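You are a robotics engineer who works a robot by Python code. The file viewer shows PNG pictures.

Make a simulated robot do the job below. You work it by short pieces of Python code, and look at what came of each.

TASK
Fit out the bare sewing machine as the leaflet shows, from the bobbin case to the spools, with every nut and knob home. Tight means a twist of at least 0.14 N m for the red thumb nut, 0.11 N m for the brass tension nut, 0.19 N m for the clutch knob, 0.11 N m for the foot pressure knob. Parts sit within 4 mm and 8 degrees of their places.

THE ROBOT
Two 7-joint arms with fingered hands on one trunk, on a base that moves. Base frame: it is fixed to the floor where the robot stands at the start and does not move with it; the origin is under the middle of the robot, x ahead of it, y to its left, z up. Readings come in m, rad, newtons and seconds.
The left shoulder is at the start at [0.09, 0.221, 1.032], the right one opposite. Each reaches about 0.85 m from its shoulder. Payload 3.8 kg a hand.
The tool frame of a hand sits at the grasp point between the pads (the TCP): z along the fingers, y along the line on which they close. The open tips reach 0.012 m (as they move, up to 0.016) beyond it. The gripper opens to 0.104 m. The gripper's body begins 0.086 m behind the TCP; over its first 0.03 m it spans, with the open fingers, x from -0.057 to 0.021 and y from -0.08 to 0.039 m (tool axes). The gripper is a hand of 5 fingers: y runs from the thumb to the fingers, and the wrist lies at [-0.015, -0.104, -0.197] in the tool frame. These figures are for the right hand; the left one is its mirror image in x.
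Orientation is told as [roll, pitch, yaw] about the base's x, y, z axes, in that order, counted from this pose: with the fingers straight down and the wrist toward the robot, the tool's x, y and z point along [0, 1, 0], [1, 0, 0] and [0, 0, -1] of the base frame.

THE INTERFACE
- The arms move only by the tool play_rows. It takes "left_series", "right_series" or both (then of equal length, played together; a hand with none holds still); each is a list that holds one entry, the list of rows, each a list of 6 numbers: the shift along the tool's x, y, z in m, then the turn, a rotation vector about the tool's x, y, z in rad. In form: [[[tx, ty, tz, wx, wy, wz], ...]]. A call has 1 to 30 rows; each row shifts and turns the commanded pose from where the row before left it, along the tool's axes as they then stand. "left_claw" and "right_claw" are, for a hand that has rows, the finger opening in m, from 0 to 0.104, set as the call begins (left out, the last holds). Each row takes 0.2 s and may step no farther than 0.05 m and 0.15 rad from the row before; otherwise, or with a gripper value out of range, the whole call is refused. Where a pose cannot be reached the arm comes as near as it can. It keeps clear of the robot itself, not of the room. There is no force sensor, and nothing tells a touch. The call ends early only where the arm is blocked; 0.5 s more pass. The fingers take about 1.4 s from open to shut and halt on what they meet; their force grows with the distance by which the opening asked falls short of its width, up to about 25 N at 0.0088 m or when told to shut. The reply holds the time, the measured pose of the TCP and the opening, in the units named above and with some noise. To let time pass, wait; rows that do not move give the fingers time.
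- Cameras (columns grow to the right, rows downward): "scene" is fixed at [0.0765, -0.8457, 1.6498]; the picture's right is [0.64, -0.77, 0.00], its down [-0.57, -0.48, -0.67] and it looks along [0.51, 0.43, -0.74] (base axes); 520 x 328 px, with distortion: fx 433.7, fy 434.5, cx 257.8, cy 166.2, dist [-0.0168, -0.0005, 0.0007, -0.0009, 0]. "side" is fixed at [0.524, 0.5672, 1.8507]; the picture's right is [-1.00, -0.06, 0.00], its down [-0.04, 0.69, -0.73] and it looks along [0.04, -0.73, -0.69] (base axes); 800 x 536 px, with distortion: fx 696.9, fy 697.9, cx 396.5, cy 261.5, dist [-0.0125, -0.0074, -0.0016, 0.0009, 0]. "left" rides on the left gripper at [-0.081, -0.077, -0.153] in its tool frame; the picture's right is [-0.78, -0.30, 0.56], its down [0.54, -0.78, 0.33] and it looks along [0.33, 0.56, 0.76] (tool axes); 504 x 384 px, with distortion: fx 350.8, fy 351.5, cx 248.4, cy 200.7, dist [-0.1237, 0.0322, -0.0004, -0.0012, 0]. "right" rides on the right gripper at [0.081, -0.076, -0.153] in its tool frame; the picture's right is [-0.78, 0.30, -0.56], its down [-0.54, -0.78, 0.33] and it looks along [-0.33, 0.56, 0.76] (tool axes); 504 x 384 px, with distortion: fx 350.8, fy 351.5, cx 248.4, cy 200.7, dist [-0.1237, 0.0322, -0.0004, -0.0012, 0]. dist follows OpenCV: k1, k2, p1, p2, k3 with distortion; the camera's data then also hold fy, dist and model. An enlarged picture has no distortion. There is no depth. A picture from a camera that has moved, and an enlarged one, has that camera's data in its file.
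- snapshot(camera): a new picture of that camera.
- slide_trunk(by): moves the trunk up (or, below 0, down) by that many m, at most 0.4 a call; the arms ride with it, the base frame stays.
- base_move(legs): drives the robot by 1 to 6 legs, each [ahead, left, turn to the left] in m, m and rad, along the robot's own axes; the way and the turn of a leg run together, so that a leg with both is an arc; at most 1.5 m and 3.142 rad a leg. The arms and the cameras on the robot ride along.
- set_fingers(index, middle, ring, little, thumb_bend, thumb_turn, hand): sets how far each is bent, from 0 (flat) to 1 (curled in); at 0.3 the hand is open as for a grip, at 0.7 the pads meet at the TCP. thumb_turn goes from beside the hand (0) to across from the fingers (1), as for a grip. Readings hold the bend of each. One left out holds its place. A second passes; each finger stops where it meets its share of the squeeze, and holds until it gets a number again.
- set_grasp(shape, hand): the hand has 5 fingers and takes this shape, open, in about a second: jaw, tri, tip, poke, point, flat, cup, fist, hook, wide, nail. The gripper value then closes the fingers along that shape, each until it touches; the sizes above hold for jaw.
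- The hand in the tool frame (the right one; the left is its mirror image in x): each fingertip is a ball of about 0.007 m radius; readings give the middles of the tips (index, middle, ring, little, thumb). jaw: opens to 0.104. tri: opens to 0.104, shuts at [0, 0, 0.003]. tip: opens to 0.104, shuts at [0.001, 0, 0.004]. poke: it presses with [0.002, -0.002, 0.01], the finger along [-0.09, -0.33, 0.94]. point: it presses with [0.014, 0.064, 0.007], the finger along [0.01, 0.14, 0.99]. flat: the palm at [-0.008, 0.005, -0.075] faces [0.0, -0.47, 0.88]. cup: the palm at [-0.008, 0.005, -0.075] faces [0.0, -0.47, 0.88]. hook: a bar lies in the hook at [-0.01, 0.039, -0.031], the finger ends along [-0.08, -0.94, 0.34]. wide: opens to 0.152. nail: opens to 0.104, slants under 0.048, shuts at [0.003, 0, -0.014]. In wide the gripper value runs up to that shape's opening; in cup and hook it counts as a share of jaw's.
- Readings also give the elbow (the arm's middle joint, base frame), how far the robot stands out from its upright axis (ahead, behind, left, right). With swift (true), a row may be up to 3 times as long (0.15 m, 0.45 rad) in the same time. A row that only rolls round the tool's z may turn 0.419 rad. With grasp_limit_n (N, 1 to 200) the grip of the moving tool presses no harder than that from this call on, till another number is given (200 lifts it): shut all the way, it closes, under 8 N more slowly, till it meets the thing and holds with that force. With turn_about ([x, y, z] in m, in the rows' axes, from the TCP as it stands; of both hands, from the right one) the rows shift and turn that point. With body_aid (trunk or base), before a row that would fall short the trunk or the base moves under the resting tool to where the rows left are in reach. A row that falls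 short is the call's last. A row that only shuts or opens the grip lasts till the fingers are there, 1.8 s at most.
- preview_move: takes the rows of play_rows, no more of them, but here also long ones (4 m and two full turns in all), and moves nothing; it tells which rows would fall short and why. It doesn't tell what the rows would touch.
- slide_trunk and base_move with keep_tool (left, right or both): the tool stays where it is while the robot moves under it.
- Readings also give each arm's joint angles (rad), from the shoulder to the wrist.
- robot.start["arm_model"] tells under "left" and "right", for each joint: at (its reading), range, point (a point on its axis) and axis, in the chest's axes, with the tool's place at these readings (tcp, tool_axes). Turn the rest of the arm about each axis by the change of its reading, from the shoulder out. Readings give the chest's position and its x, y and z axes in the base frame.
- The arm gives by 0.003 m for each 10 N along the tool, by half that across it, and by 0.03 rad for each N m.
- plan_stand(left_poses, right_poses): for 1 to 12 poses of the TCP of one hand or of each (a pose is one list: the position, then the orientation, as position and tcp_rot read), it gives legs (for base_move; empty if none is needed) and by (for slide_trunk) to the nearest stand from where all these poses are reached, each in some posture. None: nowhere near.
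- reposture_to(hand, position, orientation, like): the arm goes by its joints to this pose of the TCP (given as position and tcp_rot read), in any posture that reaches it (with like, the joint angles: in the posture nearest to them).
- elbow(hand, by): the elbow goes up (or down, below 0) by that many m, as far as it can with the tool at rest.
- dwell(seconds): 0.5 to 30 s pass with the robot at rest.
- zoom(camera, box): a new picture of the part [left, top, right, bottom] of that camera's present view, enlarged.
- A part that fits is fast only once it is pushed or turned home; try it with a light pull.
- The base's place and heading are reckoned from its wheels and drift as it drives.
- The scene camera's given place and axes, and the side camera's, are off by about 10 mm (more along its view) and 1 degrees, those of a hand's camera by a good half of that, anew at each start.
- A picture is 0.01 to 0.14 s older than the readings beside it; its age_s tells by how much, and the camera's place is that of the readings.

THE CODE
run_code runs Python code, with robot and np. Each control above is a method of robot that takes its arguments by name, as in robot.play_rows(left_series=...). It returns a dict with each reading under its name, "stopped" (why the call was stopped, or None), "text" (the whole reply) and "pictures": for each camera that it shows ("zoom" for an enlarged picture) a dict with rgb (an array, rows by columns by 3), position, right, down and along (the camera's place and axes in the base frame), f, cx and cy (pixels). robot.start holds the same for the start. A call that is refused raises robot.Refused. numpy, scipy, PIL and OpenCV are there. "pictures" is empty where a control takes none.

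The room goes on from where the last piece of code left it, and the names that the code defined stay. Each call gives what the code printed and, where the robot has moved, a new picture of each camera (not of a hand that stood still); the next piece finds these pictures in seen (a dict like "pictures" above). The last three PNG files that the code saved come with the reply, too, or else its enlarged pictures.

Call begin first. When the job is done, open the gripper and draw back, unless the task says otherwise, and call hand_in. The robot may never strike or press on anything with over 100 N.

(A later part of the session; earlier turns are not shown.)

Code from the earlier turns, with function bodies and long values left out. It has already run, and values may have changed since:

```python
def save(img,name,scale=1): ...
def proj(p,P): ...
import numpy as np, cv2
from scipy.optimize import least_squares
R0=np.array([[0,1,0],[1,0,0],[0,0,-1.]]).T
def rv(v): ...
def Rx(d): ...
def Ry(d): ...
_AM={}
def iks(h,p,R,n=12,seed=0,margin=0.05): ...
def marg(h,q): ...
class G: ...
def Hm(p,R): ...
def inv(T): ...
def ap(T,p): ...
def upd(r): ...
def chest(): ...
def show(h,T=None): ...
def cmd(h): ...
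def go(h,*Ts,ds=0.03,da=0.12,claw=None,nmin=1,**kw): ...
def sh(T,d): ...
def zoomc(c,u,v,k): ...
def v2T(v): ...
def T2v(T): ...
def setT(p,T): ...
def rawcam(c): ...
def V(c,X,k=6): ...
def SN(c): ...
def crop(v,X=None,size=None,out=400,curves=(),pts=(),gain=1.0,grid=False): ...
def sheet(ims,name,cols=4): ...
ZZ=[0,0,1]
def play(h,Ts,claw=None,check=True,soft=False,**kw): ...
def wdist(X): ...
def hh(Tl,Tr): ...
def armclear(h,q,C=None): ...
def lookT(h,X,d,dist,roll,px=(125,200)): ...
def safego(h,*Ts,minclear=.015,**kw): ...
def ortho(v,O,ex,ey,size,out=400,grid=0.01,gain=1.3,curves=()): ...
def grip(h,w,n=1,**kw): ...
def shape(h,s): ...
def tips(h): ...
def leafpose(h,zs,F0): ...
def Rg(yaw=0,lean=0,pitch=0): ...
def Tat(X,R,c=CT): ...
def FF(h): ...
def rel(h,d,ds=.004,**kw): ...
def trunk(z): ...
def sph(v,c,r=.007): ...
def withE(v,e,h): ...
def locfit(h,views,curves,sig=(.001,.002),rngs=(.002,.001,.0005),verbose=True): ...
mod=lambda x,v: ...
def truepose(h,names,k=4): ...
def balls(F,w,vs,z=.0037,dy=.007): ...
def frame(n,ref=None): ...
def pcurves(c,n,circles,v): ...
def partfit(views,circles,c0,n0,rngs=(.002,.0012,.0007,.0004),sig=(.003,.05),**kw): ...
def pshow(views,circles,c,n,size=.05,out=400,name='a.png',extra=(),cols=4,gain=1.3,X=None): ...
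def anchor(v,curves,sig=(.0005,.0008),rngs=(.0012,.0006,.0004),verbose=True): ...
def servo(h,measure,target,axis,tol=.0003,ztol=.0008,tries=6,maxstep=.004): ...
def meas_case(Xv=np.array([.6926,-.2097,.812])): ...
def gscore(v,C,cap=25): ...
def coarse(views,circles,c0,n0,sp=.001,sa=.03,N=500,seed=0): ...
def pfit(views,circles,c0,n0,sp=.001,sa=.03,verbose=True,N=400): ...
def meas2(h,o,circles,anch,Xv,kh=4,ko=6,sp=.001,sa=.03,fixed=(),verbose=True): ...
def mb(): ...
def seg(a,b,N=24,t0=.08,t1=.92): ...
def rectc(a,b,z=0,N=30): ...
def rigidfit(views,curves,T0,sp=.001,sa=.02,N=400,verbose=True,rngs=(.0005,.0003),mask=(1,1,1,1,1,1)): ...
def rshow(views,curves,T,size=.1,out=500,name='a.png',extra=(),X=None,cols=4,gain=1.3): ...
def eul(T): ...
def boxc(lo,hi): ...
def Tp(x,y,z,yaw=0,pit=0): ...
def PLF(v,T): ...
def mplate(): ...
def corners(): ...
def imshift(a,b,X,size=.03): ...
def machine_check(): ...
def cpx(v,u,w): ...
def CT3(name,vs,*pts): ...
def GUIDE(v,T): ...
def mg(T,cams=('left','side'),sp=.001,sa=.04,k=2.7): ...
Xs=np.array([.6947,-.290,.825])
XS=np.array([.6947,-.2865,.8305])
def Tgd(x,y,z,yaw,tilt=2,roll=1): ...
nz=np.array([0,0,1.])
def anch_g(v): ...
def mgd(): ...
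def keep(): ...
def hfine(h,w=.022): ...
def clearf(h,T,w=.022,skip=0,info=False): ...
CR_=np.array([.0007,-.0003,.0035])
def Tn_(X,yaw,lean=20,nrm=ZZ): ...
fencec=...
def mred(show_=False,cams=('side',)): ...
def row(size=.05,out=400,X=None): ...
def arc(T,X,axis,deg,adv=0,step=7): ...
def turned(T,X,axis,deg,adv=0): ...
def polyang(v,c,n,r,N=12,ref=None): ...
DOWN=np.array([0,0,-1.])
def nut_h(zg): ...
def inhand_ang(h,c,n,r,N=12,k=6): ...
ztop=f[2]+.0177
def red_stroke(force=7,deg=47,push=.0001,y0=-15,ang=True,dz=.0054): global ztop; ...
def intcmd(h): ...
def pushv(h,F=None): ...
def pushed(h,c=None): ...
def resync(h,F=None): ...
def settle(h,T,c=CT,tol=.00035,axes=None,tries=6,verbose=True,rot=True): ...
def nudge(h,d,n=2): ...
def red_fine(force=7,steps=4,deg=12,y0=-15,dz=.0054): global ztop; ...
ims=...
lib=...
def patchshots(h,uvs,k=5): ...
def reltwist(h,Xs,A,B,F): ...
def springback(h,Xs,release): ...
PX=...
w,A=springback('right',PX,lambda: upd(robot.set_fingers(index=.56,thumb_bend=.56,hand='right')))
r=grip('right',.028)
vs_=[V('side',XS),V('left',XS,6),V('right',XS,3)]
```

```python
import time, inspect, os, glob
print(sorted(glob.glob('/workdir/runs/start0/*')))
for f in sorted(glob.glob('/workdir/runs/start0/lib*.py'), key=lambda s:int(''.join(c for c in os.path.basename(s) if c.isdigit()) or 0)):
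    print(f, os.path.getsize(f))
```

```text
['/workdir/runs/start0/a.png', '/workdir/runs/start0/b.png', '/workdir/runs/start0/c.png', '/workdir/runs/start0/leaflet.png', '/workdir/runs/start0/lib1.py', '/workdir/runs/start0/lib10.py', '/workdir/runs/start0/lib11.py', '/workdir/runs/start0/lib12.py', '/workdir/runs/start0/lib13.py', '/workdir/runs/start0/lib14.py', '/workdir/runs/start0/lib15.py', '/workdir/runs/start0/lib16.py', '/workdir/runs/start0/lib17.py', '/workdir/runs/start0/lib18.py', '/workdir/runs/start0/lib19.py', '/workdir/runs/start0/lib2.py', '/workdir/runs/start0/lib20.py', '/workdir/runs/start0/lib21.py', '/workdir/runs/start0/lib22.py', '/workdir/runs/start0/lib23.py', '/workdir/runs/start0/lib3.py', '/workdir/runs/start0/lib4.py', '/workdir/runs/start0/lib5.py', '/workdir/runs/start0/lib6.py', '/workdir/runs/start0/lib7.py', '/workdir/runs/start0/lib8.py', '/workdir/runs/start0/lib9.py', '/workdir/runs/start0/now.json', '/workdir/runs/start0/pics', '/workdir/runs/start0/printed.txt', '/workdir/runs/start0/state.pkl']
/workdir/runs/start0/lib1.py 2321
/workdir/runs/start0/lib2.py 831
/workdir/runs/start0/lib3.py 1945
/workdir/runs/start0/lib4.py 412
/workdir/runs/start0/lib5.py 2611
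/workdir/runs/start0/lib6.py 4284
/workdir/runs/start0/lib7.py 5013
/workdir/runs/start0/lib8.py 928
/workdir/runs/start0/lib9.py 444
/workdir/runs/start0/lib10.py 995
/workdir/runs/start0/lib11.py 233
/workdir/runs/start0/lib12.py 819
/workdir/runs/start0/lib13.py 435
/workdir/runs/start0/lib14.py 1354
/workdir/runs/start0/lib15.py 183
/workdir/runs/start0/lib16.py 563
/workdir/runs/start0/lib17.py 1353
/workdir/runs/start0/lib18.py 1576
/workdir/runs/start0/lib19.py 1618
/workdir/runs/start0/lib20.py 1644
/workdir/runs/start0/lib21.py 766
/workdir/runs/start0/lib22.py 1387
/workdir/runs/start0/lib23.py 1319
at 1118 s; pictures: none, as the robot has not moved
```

View /workdir/runs/start0/leaflet.png

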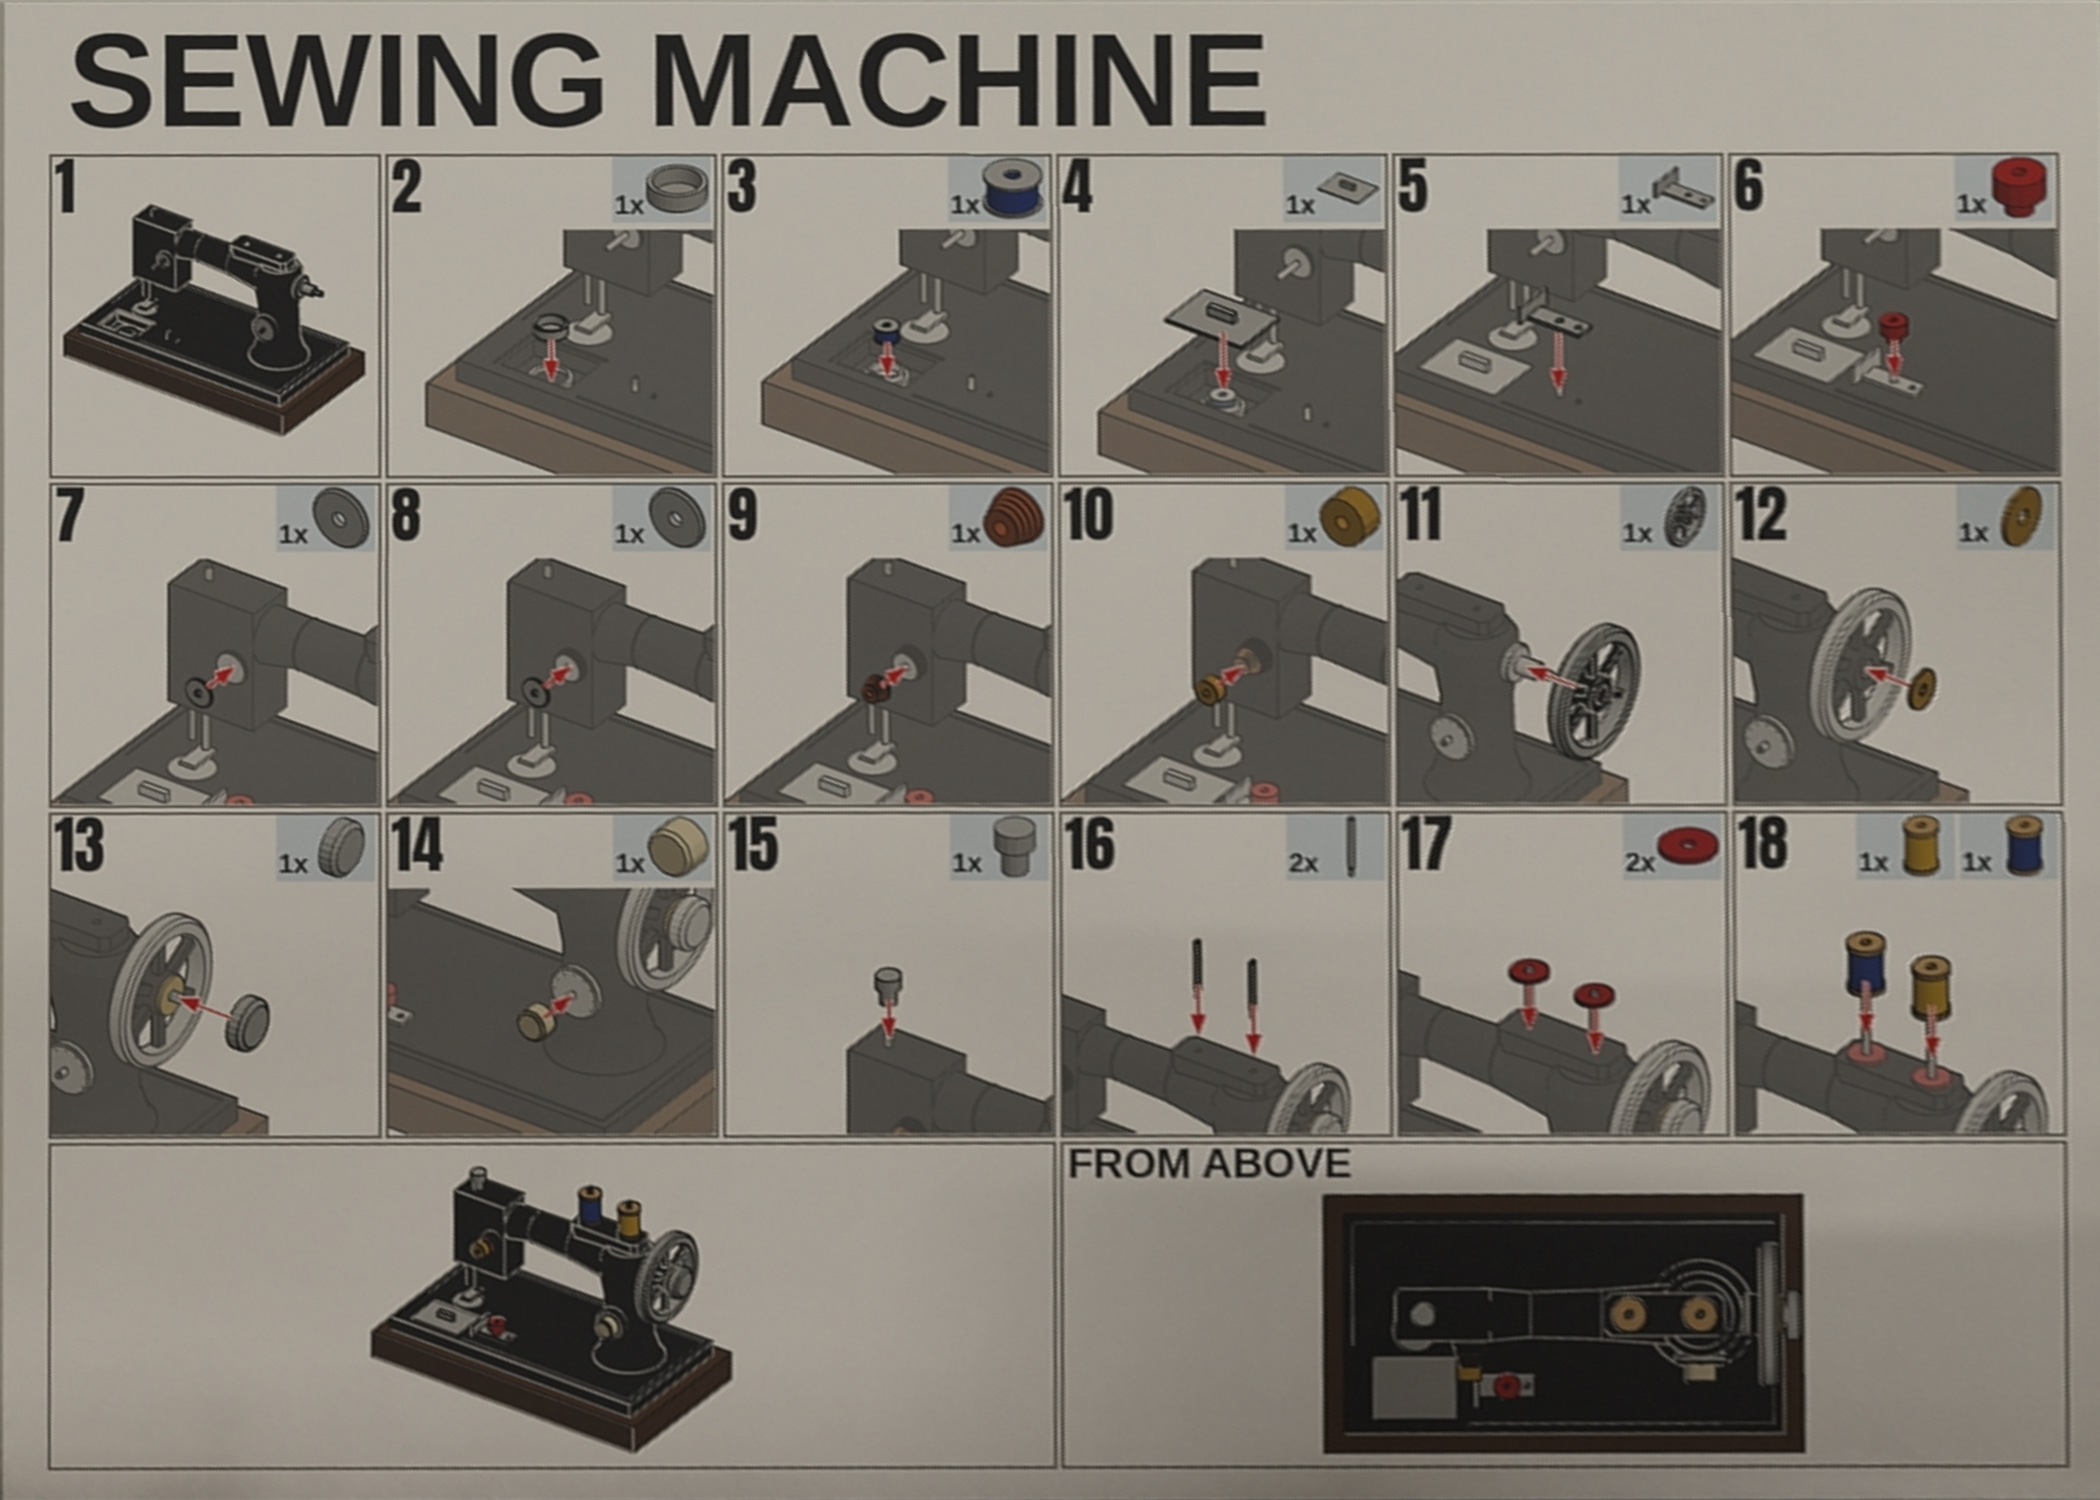

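```python
import types
o=[]
for k,v in list(globals().items()):
    if isinstance(v,types.FunctionType) and v.__module__ in (None,'__main__',__name__):
        try: o.append(k+str(inspect.signature(v)).replace('array','').replace('\n',' ')[:110])
        except Exception as e: o.append(k)
print('; '.join(o))
print([k for k in vars(G)])
```

```text
save(img, name, scale=1); Z(cam, box); ray(p, u, v); proj(p, P); onz(p, u, v, z); tri(obs); rect(tiles, rays, W, H); T3(name, *obs); P(x, y, z, r=0, p=0, w=0); rpy2R(r); R2rpy(R); rv(v); lg(R); Rx(d); Ry(d); Rz(d); _rod(a, t); fk(h, q, pts=False); ik(h, p, R, q0, margin=0.03, it=60); iks(h, p, R, n=12, seed=0, margin=0.05); marg(h, q); Hm(p, R); inv(T); ap(T, p); upd(r); poseB(h, r=None); pose(h, r=None); chest(); show(h, T=None); camT(p); interp(A, B, ds=0.03, da=0.12, nmin=1); torows(A, Ts); cmd(h); sync(h); play(h, Ts, claw=None, check=True, soft=False, **kw); path(h, *Ts, ds=0.03, da=0.12, nmin=1); go(h, *Ts, ds=0.03, da=0.12, claw=None, nmin=1, **kw); sh(T, d); err(h); prev(h, *Ts, start=None); fkpose(h, r=None); d6(A, B); snap(c); zoomc(c, u, v, k); calshot(h); norm_img(g); setup_tmpl(L); leafmatch(p, corners, rad=120); v2T(v); T2v(T); leaf3d(Lp, uv); resid(x, key='cam', split=False); avgT(Ts, w=None); resid2(x, split=False); setT(p, T); fused(h, p=None); fixv(p); rawcam(c); V(c, X, k=6); SN(c); circ(c, n, r, a0=0, a1=360, N=72, ref=None); crop(v, X=None, size=None, out=400, curves=(), pts=(), gain=1.0, grid=False); sheet(ims, name, cols=4); edges(v, C, rng, pol=0, thr=4); efit(views, model, x0, rngs=(0.0015, 0.0008, 0.0004), prior=None, pol=None, thr=4, verbose=True); TP(name, *obs); best(X, pool=None); mod(x, v); extras(r); wdist(X); hsph(h, fingers=True); clear(h, T, fingers=True); hh(Tl, Tr); track(h, Ts, q=None, C=None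, margin=0.04); armclear(h, q, C=None); lookT(h, X, d, dist, roll, px=(125, 200)); lookplan(h, X, d, dist, other=None, minclear=0.03, show_=True, rolls=range(-90, 91, 15), pxs=((125, 200), (200, 90), (; safego(h, *Ts, minclear=0.015, **kw); ortho(v, O, ex, ey, size, out=400, grid=0.01, gain=1.3, curves=()); grip(h, w, n=1, **kw); shape(h, s); tips(h); leafpose(h, zs, F0); Rg(yaw=0, lean=0, pitch=0); Tat(X, R, c=([0.    , 0.    , 0.0037])); FF(h); settle(h, T, c=([0.    , 0.    , 0.0037]), tol=0.00035, axes=None, tries=6, verbose=True, rot=True); rel(h, d, ds=0.004, **kw); trunk(z); sph(v, c, r=0.007); withE(v, e, h); locfit(h, views, curves, sig=(0.001, 0.002), rngs=(0.002, 0.001, 0.0005), verbose=True); truepose(h, names, k=4); balls(F, w, vs, z=0.0037, dy=0.007); frame(n, ref=None); pcurves(c, n, circles, v); partfit(views, circles, c0, n0, rngs=(0.002, 0.0012, 0.0007, 0.0004), sig=(0.003, 0.05), **kw); pshow(views, circles, c, n, size=0.05, out=400, name='a.png', extra=(), cols=4, gain=1.3, X=None); anchor(v, curves, sig=(0.0005, 0.0008), rngs=(0.0012, 0.0006, 0.0004), verbose=True); nudge(h, d, n=2); servo(h, measure, target, axis, tol=0.0003, ztol=0.0008, tries=6, maxstep=0.004); meas_case(Xv=([ 0.6926, -0.2097,  0.812 ])); gscore(v, C, cap=25); coarse(views, circles, c0, n0, sp=0.001, sa=0.03, N=500, seed=0); pfit(views, circles, c0, n0, sp=0.001, sa=0.03, verbose=True, N=400); meas2(h, o, circles, anch, Xv, kh=4, ko=6, sp=0.001, sa=0.03, fixed=(), verbose=True); mb(); seg(a, b, N=24, t0=0.08, t1=0.92); rectc(a, b, z=0, N=30); rigidfit(views, curves, T0, sp=0.001, sa=0.02, N=400, verbose=True, rngs=(0.0005, 0.0003), mask=(1, 1, 1, 1, 1, 1)); rshow(views, curves, T, size=0.1, out=500, name='a.png', extra=(), X=None, cols=4, gain=1.3); eul(T); boxc(lo, hi); PLF(v, T);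 Tp(x, y, z, yaw=0, pit=0); mplate(); corners(); pushed(h, c=None); imshift(a, b, X, size=0.03); machine_check(); cpx(v, u, w); CT3(name, vs, *pts); GUIDE(v, T); mg(T, cams=('left', 'side'), sp=0.001, sa=0.04, k=2.7); Tgd(x, y, z, yaw, tilt=2, roll=1); anch_g(v); mgd(); keep(); hfine(h, w=0.022); clearf(h, T, w=0.022, skip=0, info=False); Tn_(X, yaw, lean=20, nrm=[0, 0, 1]); mred(show_=False, cams=('side',)); turned(T, X, axis, deg, adv=0); row(size=0.05, out=400, X=None); arc(T, X, axis, deg, adv=0, step=7); polyang(v, c, n, r, N=12, ref=None); nut_h(zg); inhand_ang(h, c, n, r, N=12, k=6); red_stroke(force=7, deg=47, push=0.0001, y0=-15, ang=True, dz=0.0054); intcmd(h); pushv(h, F=None); resync(h, F=None); red_fine(force=7, steps=4, deg=12, y0=-15, dz=0.0054); patchshots(h, uvs, k=5); reltwist(h, Xs, A, B, F); springback(h, Xs, release)
['__module__', '__firstlineno__', '__static_attributes__', '__dict__', '__weakref__', '__doc__', 'W', 'r', 'cmd', 'log', 'Tg', 'Tn', 'sift', 'tk', 'td', 'tp', 'W0', 'MN', 'MC', 'FC', 'Lp', 'LC', 'K', 'box', 'ch', 'nh', 'last', 'Th', 'hv', 'dzz']
at 1118 s; pictures: none, as the robot has not moved
```

```python
print(XS, ztop, show('right'), show('left'))
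vs=[V('side',XS,6),V('scene',XS,6),V('left',XS,3),V('right',XS,2)]
sheet([crop(v,XS,.09,500,gain=1.3) for v in vs],'a.png',4)
```

```text
[ 0.6947 -0.2865  0.8305] 0.838313617167777 right p=[ 0.6935 -0.2896  0.844 ] rpy=[ 20.1   0.2 -38.3] w=0.0272 q=[ 1.14  1.06 -1.37  1.99  0.5  -1.2   1.91] left p=[ 0.67   -0.0749  0.8877] rpy=[ 25.9 -19.2 -79.8] w=0.015 q=[ 1.57  0.8  -1.84  1.91  0.75 -0.25  0.19]
at 1118 s; pictures: a.png
```

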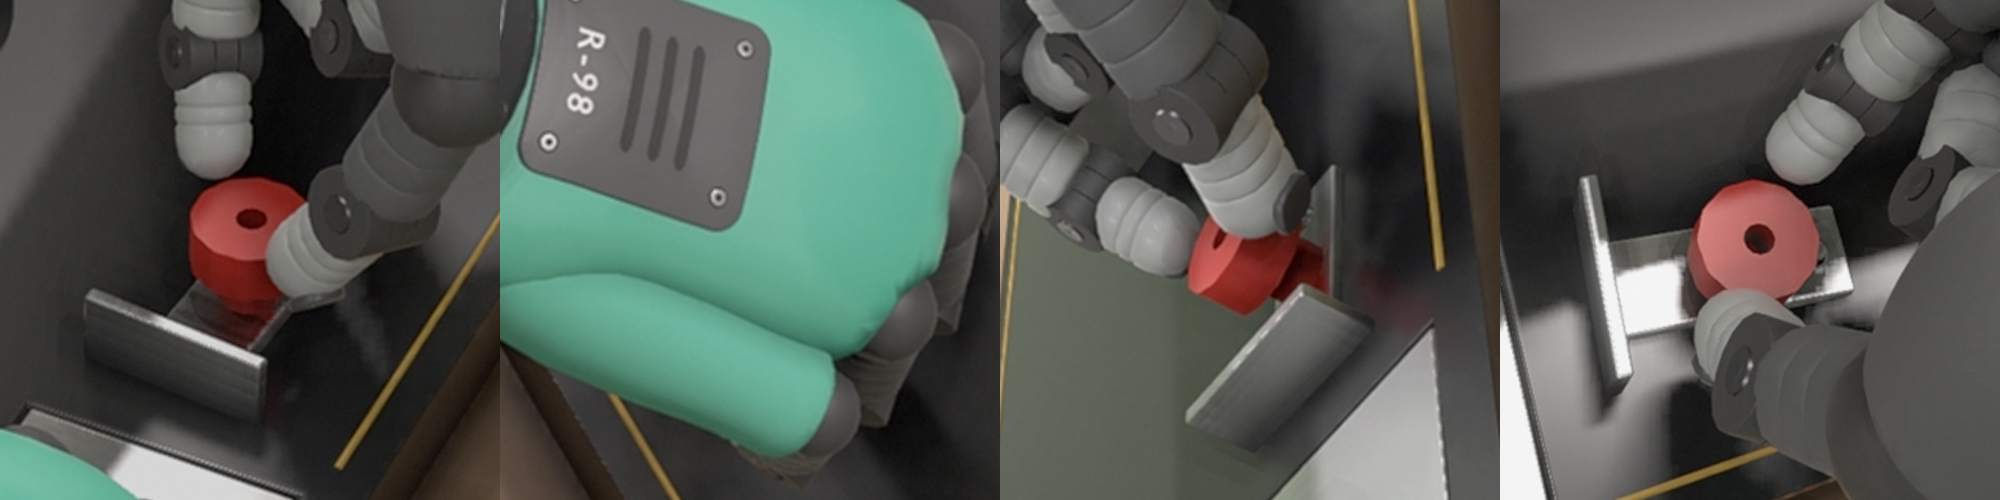

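```python
print(ap(FF('right'),CR_), ztop-.0054)
dz_=ap(FF('right'),CR_)[2]-(ztop-.0054)
Xc=ap(cmd('right'),CR_); cur=np.degrees(np.arctan2(cmd('right')[1,1],cmd('right')[0,1]))
play('right',arc(cmd('right'),Xc,ZZ,-15-cur,0,8))
rel('right',[0,0,-dz_])
sl,ims=red_fine(force=20,steps=2,deg=11,y0=-12)
print(show('right'))
raw=SN('right'); save(crop(raw,out=900,gain=1.3),'b.png'); sheet(ims,'a.png',4)
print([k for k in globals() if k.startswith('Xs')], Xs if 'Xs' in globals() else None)
```

```text
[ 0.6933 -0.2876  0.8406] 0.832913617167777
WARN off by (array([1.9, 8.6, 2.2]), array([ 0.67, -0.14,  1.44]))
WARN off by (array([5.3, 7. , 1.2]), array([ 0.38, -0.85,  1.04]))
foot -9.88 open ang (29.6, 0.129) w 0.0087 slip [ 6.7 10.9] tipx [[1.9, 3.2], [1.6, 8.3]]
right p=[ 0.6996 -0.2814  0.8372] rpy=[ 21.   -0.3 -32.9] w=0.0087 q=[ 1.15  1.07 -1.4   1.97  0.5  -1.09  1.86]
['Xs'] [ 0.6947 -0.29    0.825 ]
at 1123 s; pictures: scene, right, side, b.png, a.png
```

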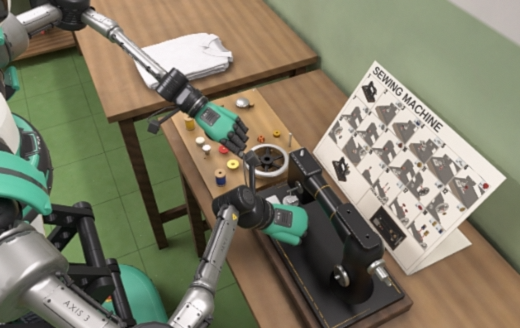

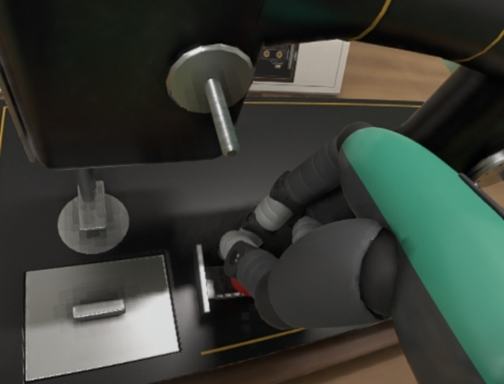

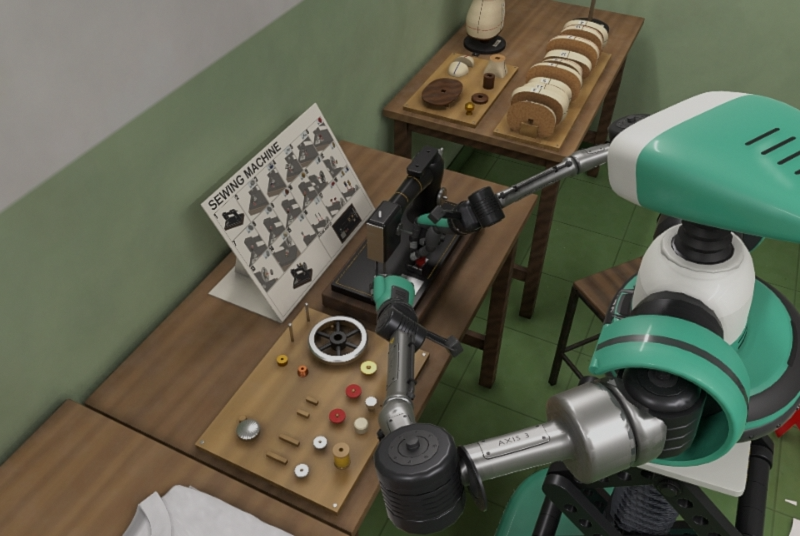

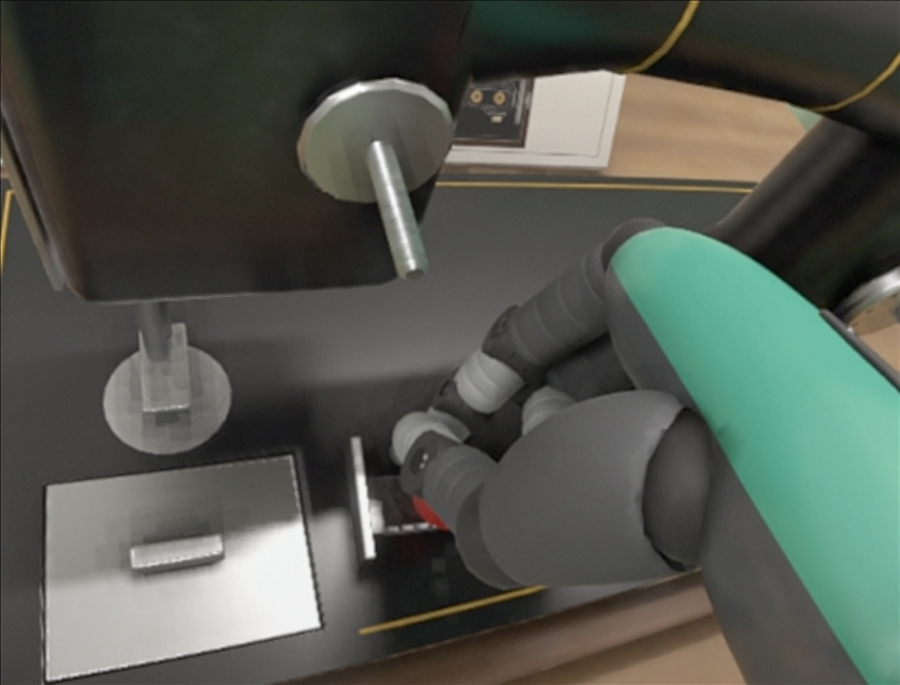

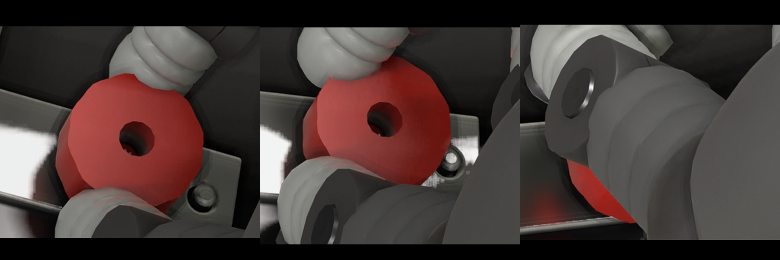

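```python
pv=pushv('right'); print('push',pv*1000)
play('right',[sh(cmd('right'),-pv)]*2,check=False,grasp_limit_n=4)
print('push',pushv('right')*1000, G.r['right_grip_width']); resync('right')
rel('right',[0,0,.012],ds=.004)
print('push',pushv('right')*1000, G.r['right_grip_width']); resync('right')
print(show('right'))
vs=[V('side',XS,6),V('left',XS,4),V('right',XS,2)]
sheet([crop(v,XS,.08,600,gain=1.3) for v in vs],'a.png',4)
print(nut_h(ztop)-np.r_[XS[:2],ztop])
```

```text
push [-4.8485 -6.3767 -0.7703]
push [-2.0388 -2.1736 -4.1247] 0.0071
push [ 0.9159  0.3892 -0.51  ] 0.0
right p=[ 0.6981 -0.283   0.8501] rpy=[ 20.5  -0.1 -33.6] w=0.0 q=[ 1.17  1.07 -1.38  1.98  0.53 -1.13  1.84]
[-0. -0.  0.]
at 1126 s; pictures: scene, right, side, a.png
```

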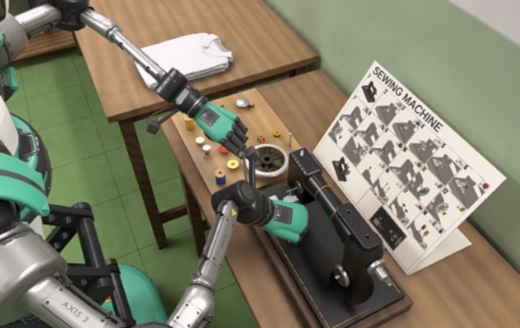

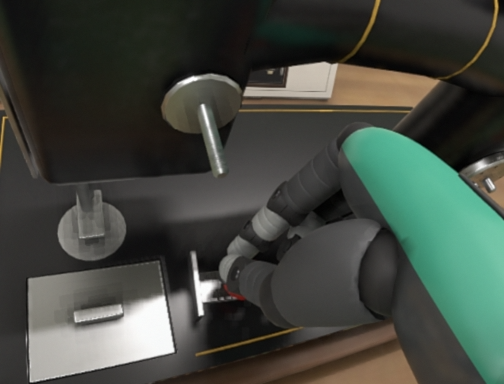

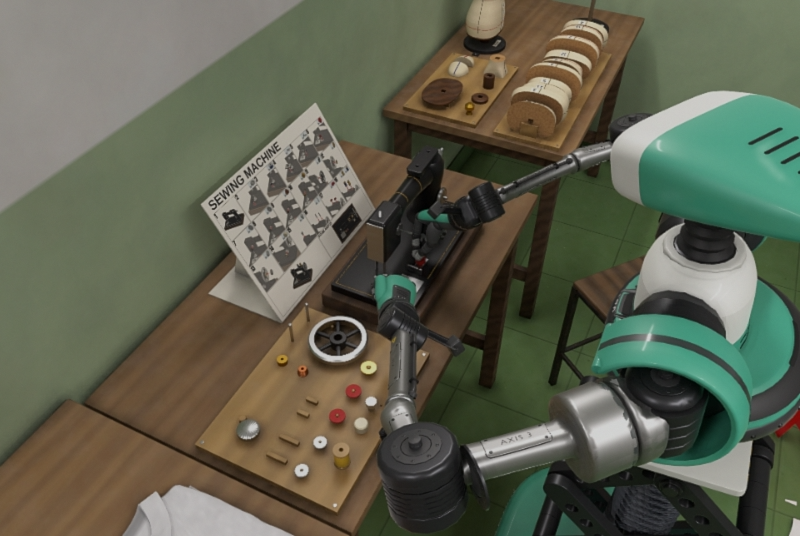

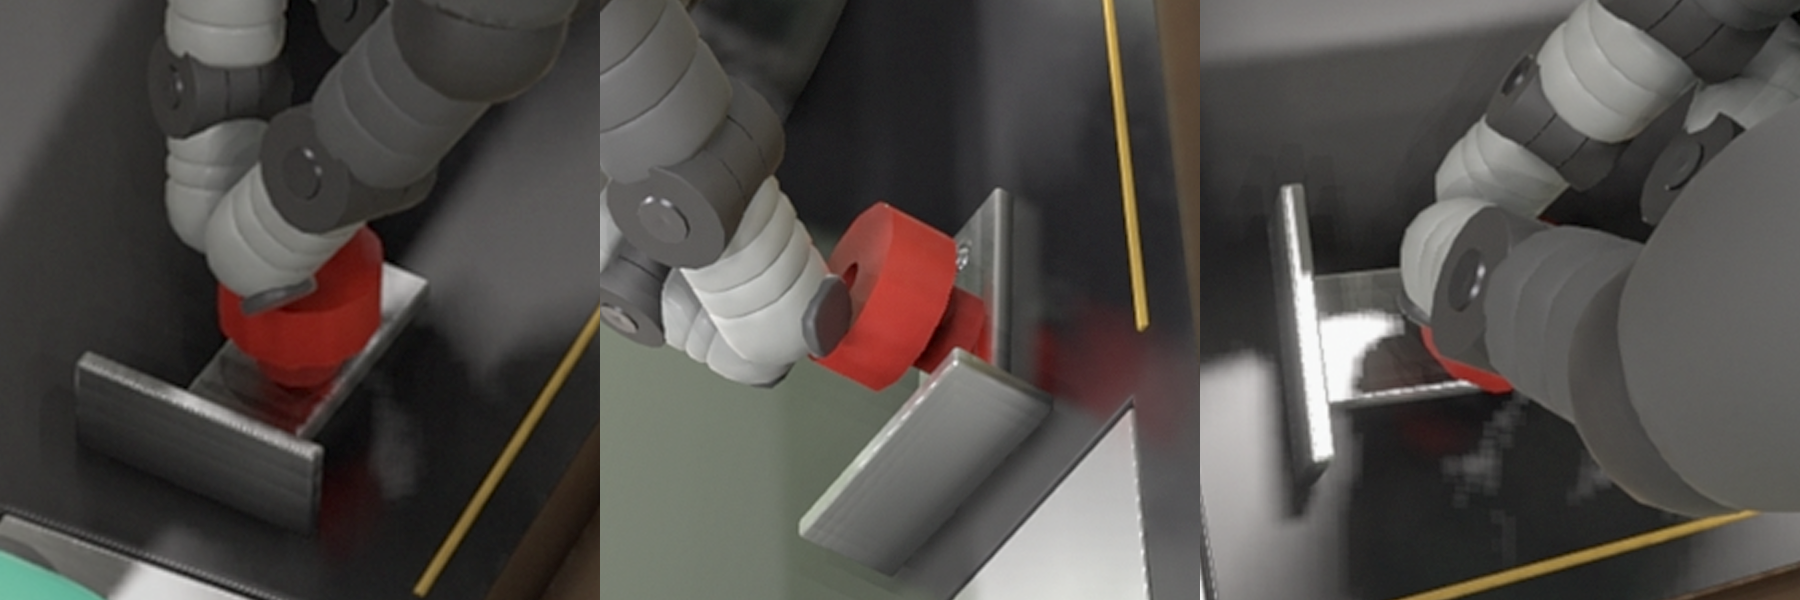

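```python
machine_check()
grip('right',.028,grasp_limit_n=14)
Tg=Tat(np.r_[XS[:2],ztop-.0056],Rg(-12,20),CR_)
go('right',sh(Tg,[0,0,.014]),ds=.005,da=.1)
settle('right',sh(Tg,[0,0,.014]),c=CR_,tol=.0005,tries=3)
rel('right',[0,0,-.014],ds=.005)
settle('right',Tg,c=CR_,tol=.0003,tries=5)
x=np.r_[XS[:2],ztop]
ao,v0=inhand_ang('right',x,nz,.0108); print('open angle',ao, show('right'))
grip('right',0.0,grasp_limit_n=14)
a,v1=inhand_ang('right',x,nz,.0108); print(a,tips('right')[::4],pushv('right')*1000)
sheet([crop(v,x,.05,450) for v in (v0,v1)],'a.png',4)
```

```text
dial [(array([-0.  ,  0.02], dtype=float32), 0.97), (array([0.03, 0.02], dtype=float32), 0.99)]
h2 [(array([-0.04,  0.03], dtype=float32), 0.98), (array([-0.04, -0.06], dtype=float32), 0.99)]
pstud [(array([0.01, 0.1 ], dtype=float32), 0.99), (array([ 0.02, -0.01], dtype=float32), 1.0)]
settled 3 [ 0.38 -1.1   0.6 ] [ 0.02  0.01 -0.34]
settled 2 [-0.05  0.02  0.07] [ 0.02  0.04 -0.34]
open angle (26.8, 0.118) right p=[ 0.6953 -0.2879  0.8356] rpy=[ 19.9   0.1 -12.3] w=0.027 q=[ 1.21  1.16 -1.44  1.91  0.75 -0.77  1.39]
(27.7, 0.138) [[0.3, 14.9, 3.6], [-0.5, -15.3, 3.0]] [ 0.2298  0.6766 -0.3166]
at 1133 s; pictures: scene, right, side, a.png
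```

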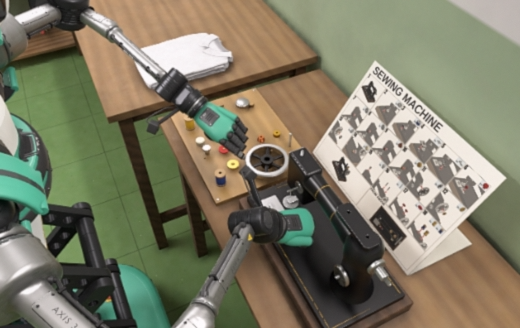

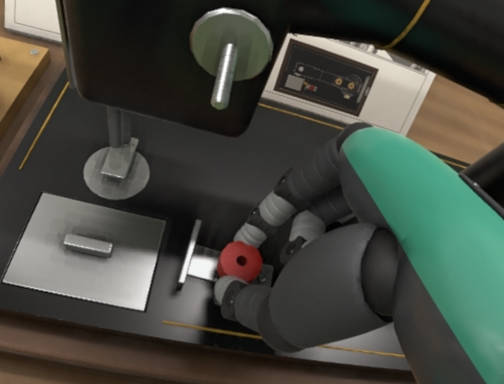

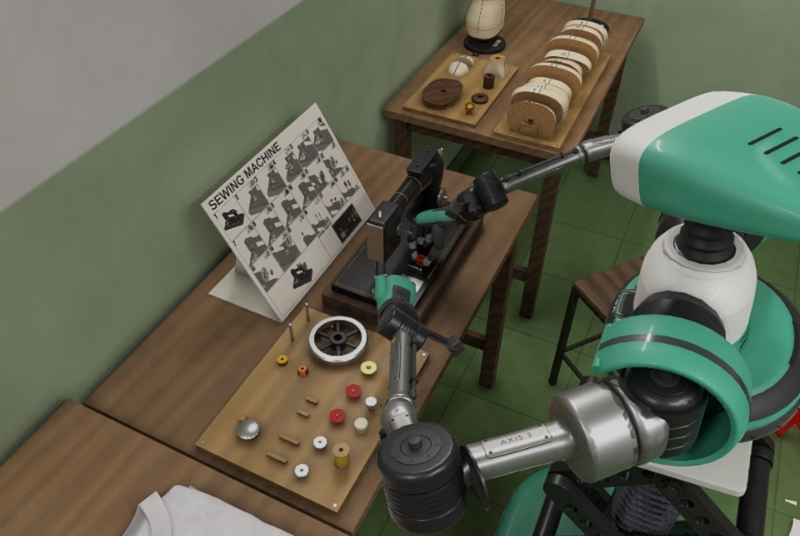

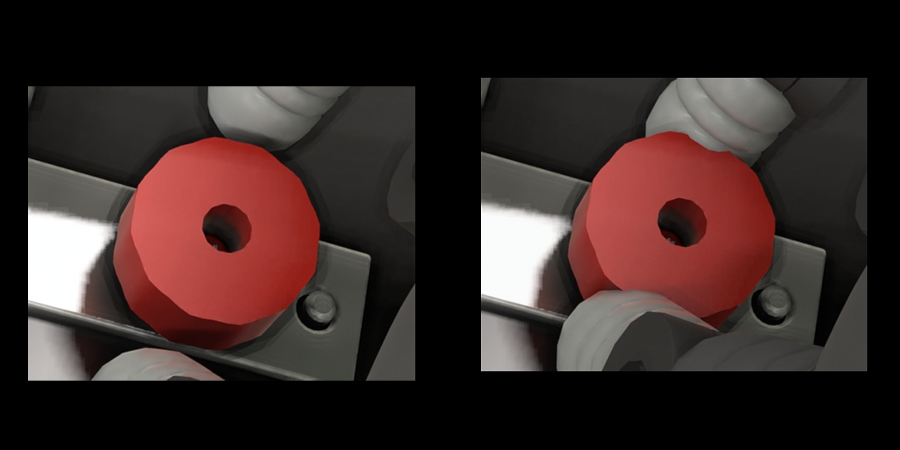

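```python
for k in range(2):
    play('right',arc(cmd('right'),ap(cmd('right'),CR_),DOWN,7,0,4))
    a,v1=inhand_ang('right',x,nz,.0108); print(a,tips('right')[::4],pushv('right')*1000)
upd(robot.dwell(seconds=.5))
XP=np.array([[.728,-.2541,.93],[.745,-.2165,.822],[.692,-.21,.823],[.713,-.24,.8175],[.671,-.18,.8175],[.90,-.33,.775],[.695,-.262,.825]])
print(proj(rawcam('right'),XP))
wsb,A=springback('right',XP,lambda:(grip('right',.0275),upd(robot.dwell(seconds=.5))))
print('torque est',wsb[2]/.03, tips('right')[::4])
ao,v0=inhand_ang('right',x,nz,.0108); print('open angle',ao, show('right'))
sheet([a['rgb'] for a in A],'a.png',4)
```

```text
(2.0, 0.141) [[0.3, 14.9, 3.6], [-0.6, -15.2, 3.4]] [ 0.2324 -0.9722  0.5789]
(8.4, 0.104) [[0.3, 14.9, 3.6], [-2.9, -15.3, 1.2]] [-0.63   -2.1529 -0.3239]
[[209.4302  62.2034]
 [105.5483 190.1425]
 [ 86.2029 283.0669]
 [148.1941 246.2665]
 [ 17.4161 332.5099]
 [242.8165  80.9897]
 [192.4939 272.5739]]
springback tool mm [-1.06  0.18 -1.23] rot world mrad [-3.72 -1.08 -6.69] res px 4.51 7 dq [ 0.     0.001  0.     0.002  0.    -0.001  0.001]
torque est -0.2229882162059124 [[0.2, 20.4, 3.7], [-0.9, -21.1, 2.6]]
open angle (9.6, 0.102) right p=[ 0.6944 -0.289   0.8367] rpy=[ 19.9   0.2 -26.1] w=0.0276 q=[ 1.16  1.12 -1.4   1.96  0.58 -0.98  1.7 ]
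at 1137 s; pictures: scene, right, side
```

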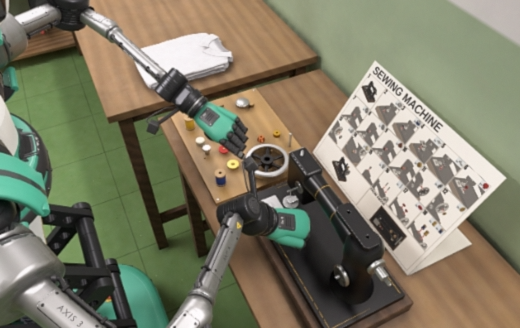

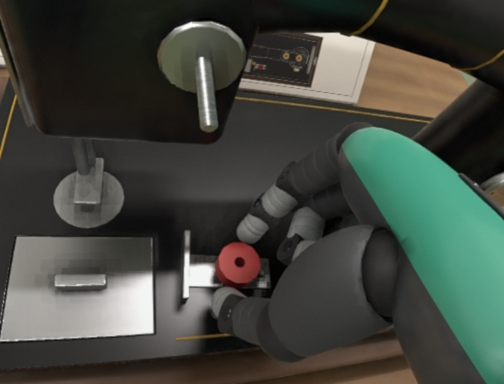

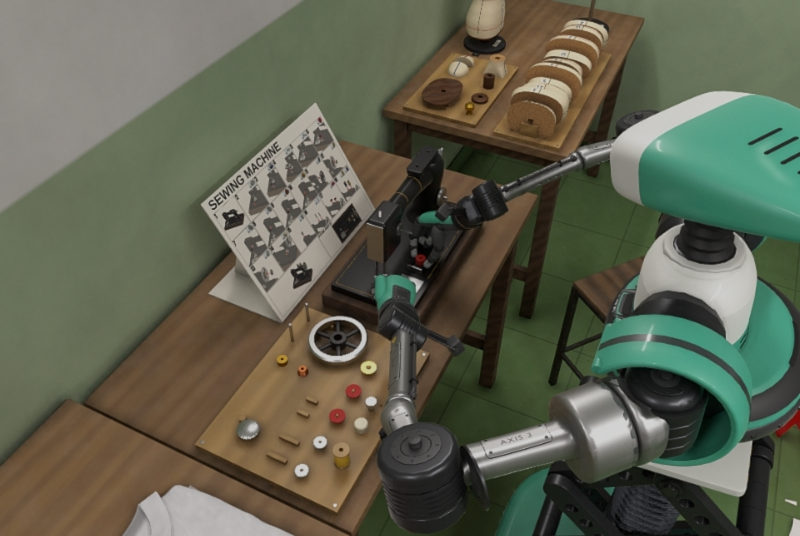

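```python
resync('right')
rel('right',[0,0,.016],ds=.005)
print(clearf('right',cmd('right'),.028,info=True))
rel('right',[-.05,-.02,.02],ds=.015)
G.box.append(((.683,-.312,.81),(.707,-.255,.8385))); G.box.append(((.675,-.265,.81),(.714,-.255,.836)))
TS=np.array([.7025,-.2541,.930])
def RX(roll,lean=0): return Rx(roll)@Ry(-90)@R0@Ry(lean)
def chestT(z):
    zs=[1.036,1.148,1.248]; C=chest(); z0=C[2,3]
    fx=lambda z:np.polyval(np.polyfit(zs,[.207,.163,.138],2),z); fp=lambda z:np.polyval(np.polyfit(zs,[.30,.147,.05],2),z)
    yaw=np.arctan2(-C[0,1],C[1,1]); Rw=rv([0,0,yaw])
    return Hm(C[:3,3]+Rw@[fx(z)-fx(z0),0,z-z0],Rw@rv([0,fp(z)-fp(z0),0])@Rw.T@C[:3,:3])
def reach(h,T,C,n=6):
    D=inv(C)@T; qs=iks(h,D[:3,3],D[:3,:3],n,margin=.04)
    return qs
print(T2v(chest()), _AM['right'][5].round(2).tolist())
for z in (1.17,1.05):
  C=chestT(z)
  for h in ('left','right'):
    for lean in (-40,-20,0,20,40):
        s=''
        for roll in range(-180,180,30):
            T=Tat(TS+[.01,0,0],RX(roll,lean)); qs=reach(h,T,C,4)
            s+=('  -  ' if not qs else ' %.2f'%max(marg(h,q) for q in qs))+('*' if clearf(h,T,skip=.03)<.004 else ' ')
        print(z,h[0],'%4d'%lean,s)
print(list(range(-180,180,30)))
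```

```text
(0.0045, [11, 33, -74])
[ 0.1576 -0.0704  1.1697 -0.0004  0.1216  0.0076] [[-1.15, 2.97], [-0.4, 2.57], [-2.57, 2.57], [0.03, 2.51], [-2.86, 2.86], [-2.01, 2.01], [-3.0, 3.0]]
1.17 l  -40   -     -     -  *  -  *  -  *  -  * 0.19* 0.45  0.67  0.18  0.23   -   
1.17 l  -20   -     -     -     -     -  *  -  * 0.32  0.54  0.62  0.54  0.04  0.08 
1.17 l    0  0.15   -     -     -     -     -    0.04  0.32  0.49  0.55  0.50  0.09 
1.17 l   20  0.16  0.04   -     -     -     -     -     -  * 0.27* 0.48  0.57   -   
1.17 l   40  0.24  0.05   -     -     -     -     -     -  *  -  * 0.33* 0.60  0.10 
1.17 r  -40  0.50  0.67  0.75* 0.48* 0.23* 0.09* 0.07  0.04  0.34  0.15  0.08  0.41 
1.17 r  -20  0.25  0.44  0.58  0.71  0.43* 0.17* 0.10  0.10  0.55  0.51  0.09  0.04 
1.17 r    0  0.04  0.13  0.41  0.52  0.66  0.54  0.29  0.48  0.61  0.56  0.54  0.15 
1.17 r   20  0.17  0.19  0.18  0.45  0.60  0.77  0.66  0.41* 0.67* 0.51  0.41  0.41 
1.17 r   40  0.14  0.30  0.47  0.52  0.67  0.89  0.92  0.63* 0.61* 0.45* 0.29  0.17 
1.05 l  -40   -     -     -  *  -  *  -  * 0.26* 0.63* 0.67  0.63   -     -     -   
1.05 l  -20   -     -     -     -     -  * 0.25* 0.48  0.62  0.61   -     -     -   
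1.05 l    0  0.18   -     -     -     -    0.05  0.25  0.42  0.57  0.55  0.04  0.12 
1.05 l   20  0.40   -     -     -     -     -     -    0.19* 0.43* 0.58  0.64  0.04 
1.05 l   40  0.51   -     -     -     -     -     -     -  * 0.26* 0.55* 0.71   -   
1.05 r  -40  0.25  0.32  0.42* 0.52* 0.24* 0.06* 0.11  0.28  0.17  0.07  0.07  0.22 
1.05 r  -20  0.10  0.14  0.21  0.29  0.36* 0.19* 0.08  0.15  0.06  0.05  0.16  0.11 
1.05 r    0  0.09  0.07  0.10  0.16  0.23  0.30  0.35  0.05  0.29  0.11  0.04  0.06 
1.05 r   20  0.08  0.16  0.14  0.17  0.24  0.33  0.41  0.39* 0.49* 0.27  0.06  0.06 
1.05 r   40  0.04  0.04  0.31  0.31  0.38  0.48  0.59  0.68* 0.69* 0.35* 0.09  0.05 
[-180, -150, -120, -90, -60, -30, 0, 30, 60, 90, 120, 150]
at 1140 s; pictures: scene, right, side
```

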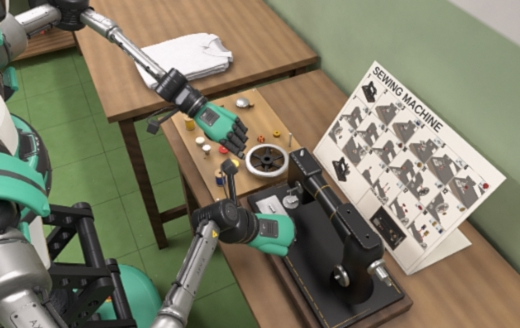

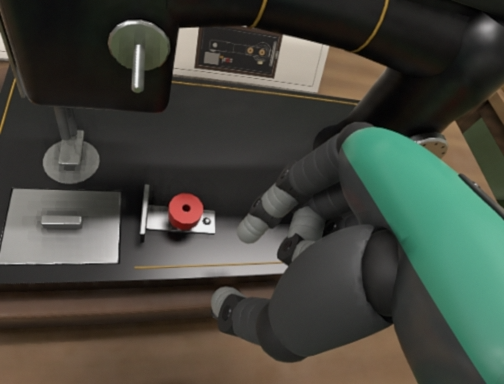

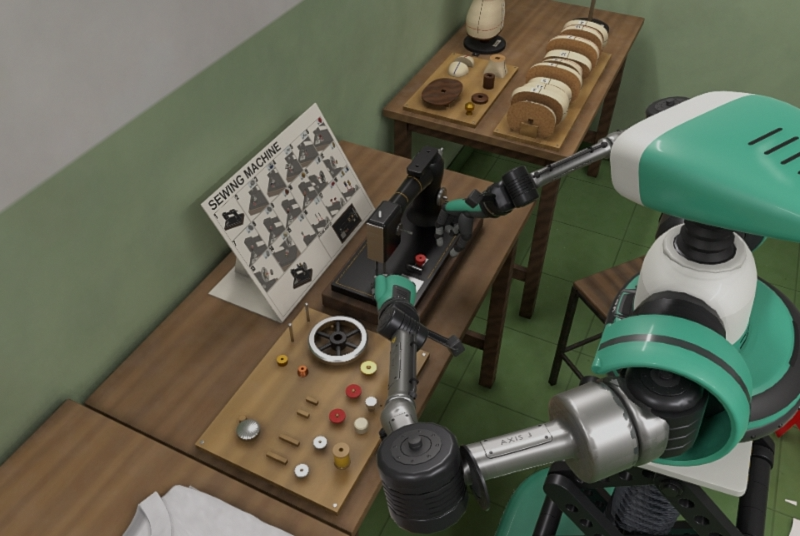

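```python
XM=TS+[.013,0,0]
vs=[V('side',XM),V('scene',XM),V('right',XM,3.5),V('left',XM,3)]
NX=np.array([-1.,0,0])
STUD=[(0,.013),(0.001,.0026,'side',.023),(.0255,.002)]
cS=np.array([.728,-.2541,.930])
pshow(vs,STUD,cS,NX,size=.06,out=500,X=XM,gain=1.5)
sheet([crop(v,XM,.06,500,gain=1.5) for v in vs],'b.png',4)
```

```text
at 1140 s; pictures: a.png, b.png
```

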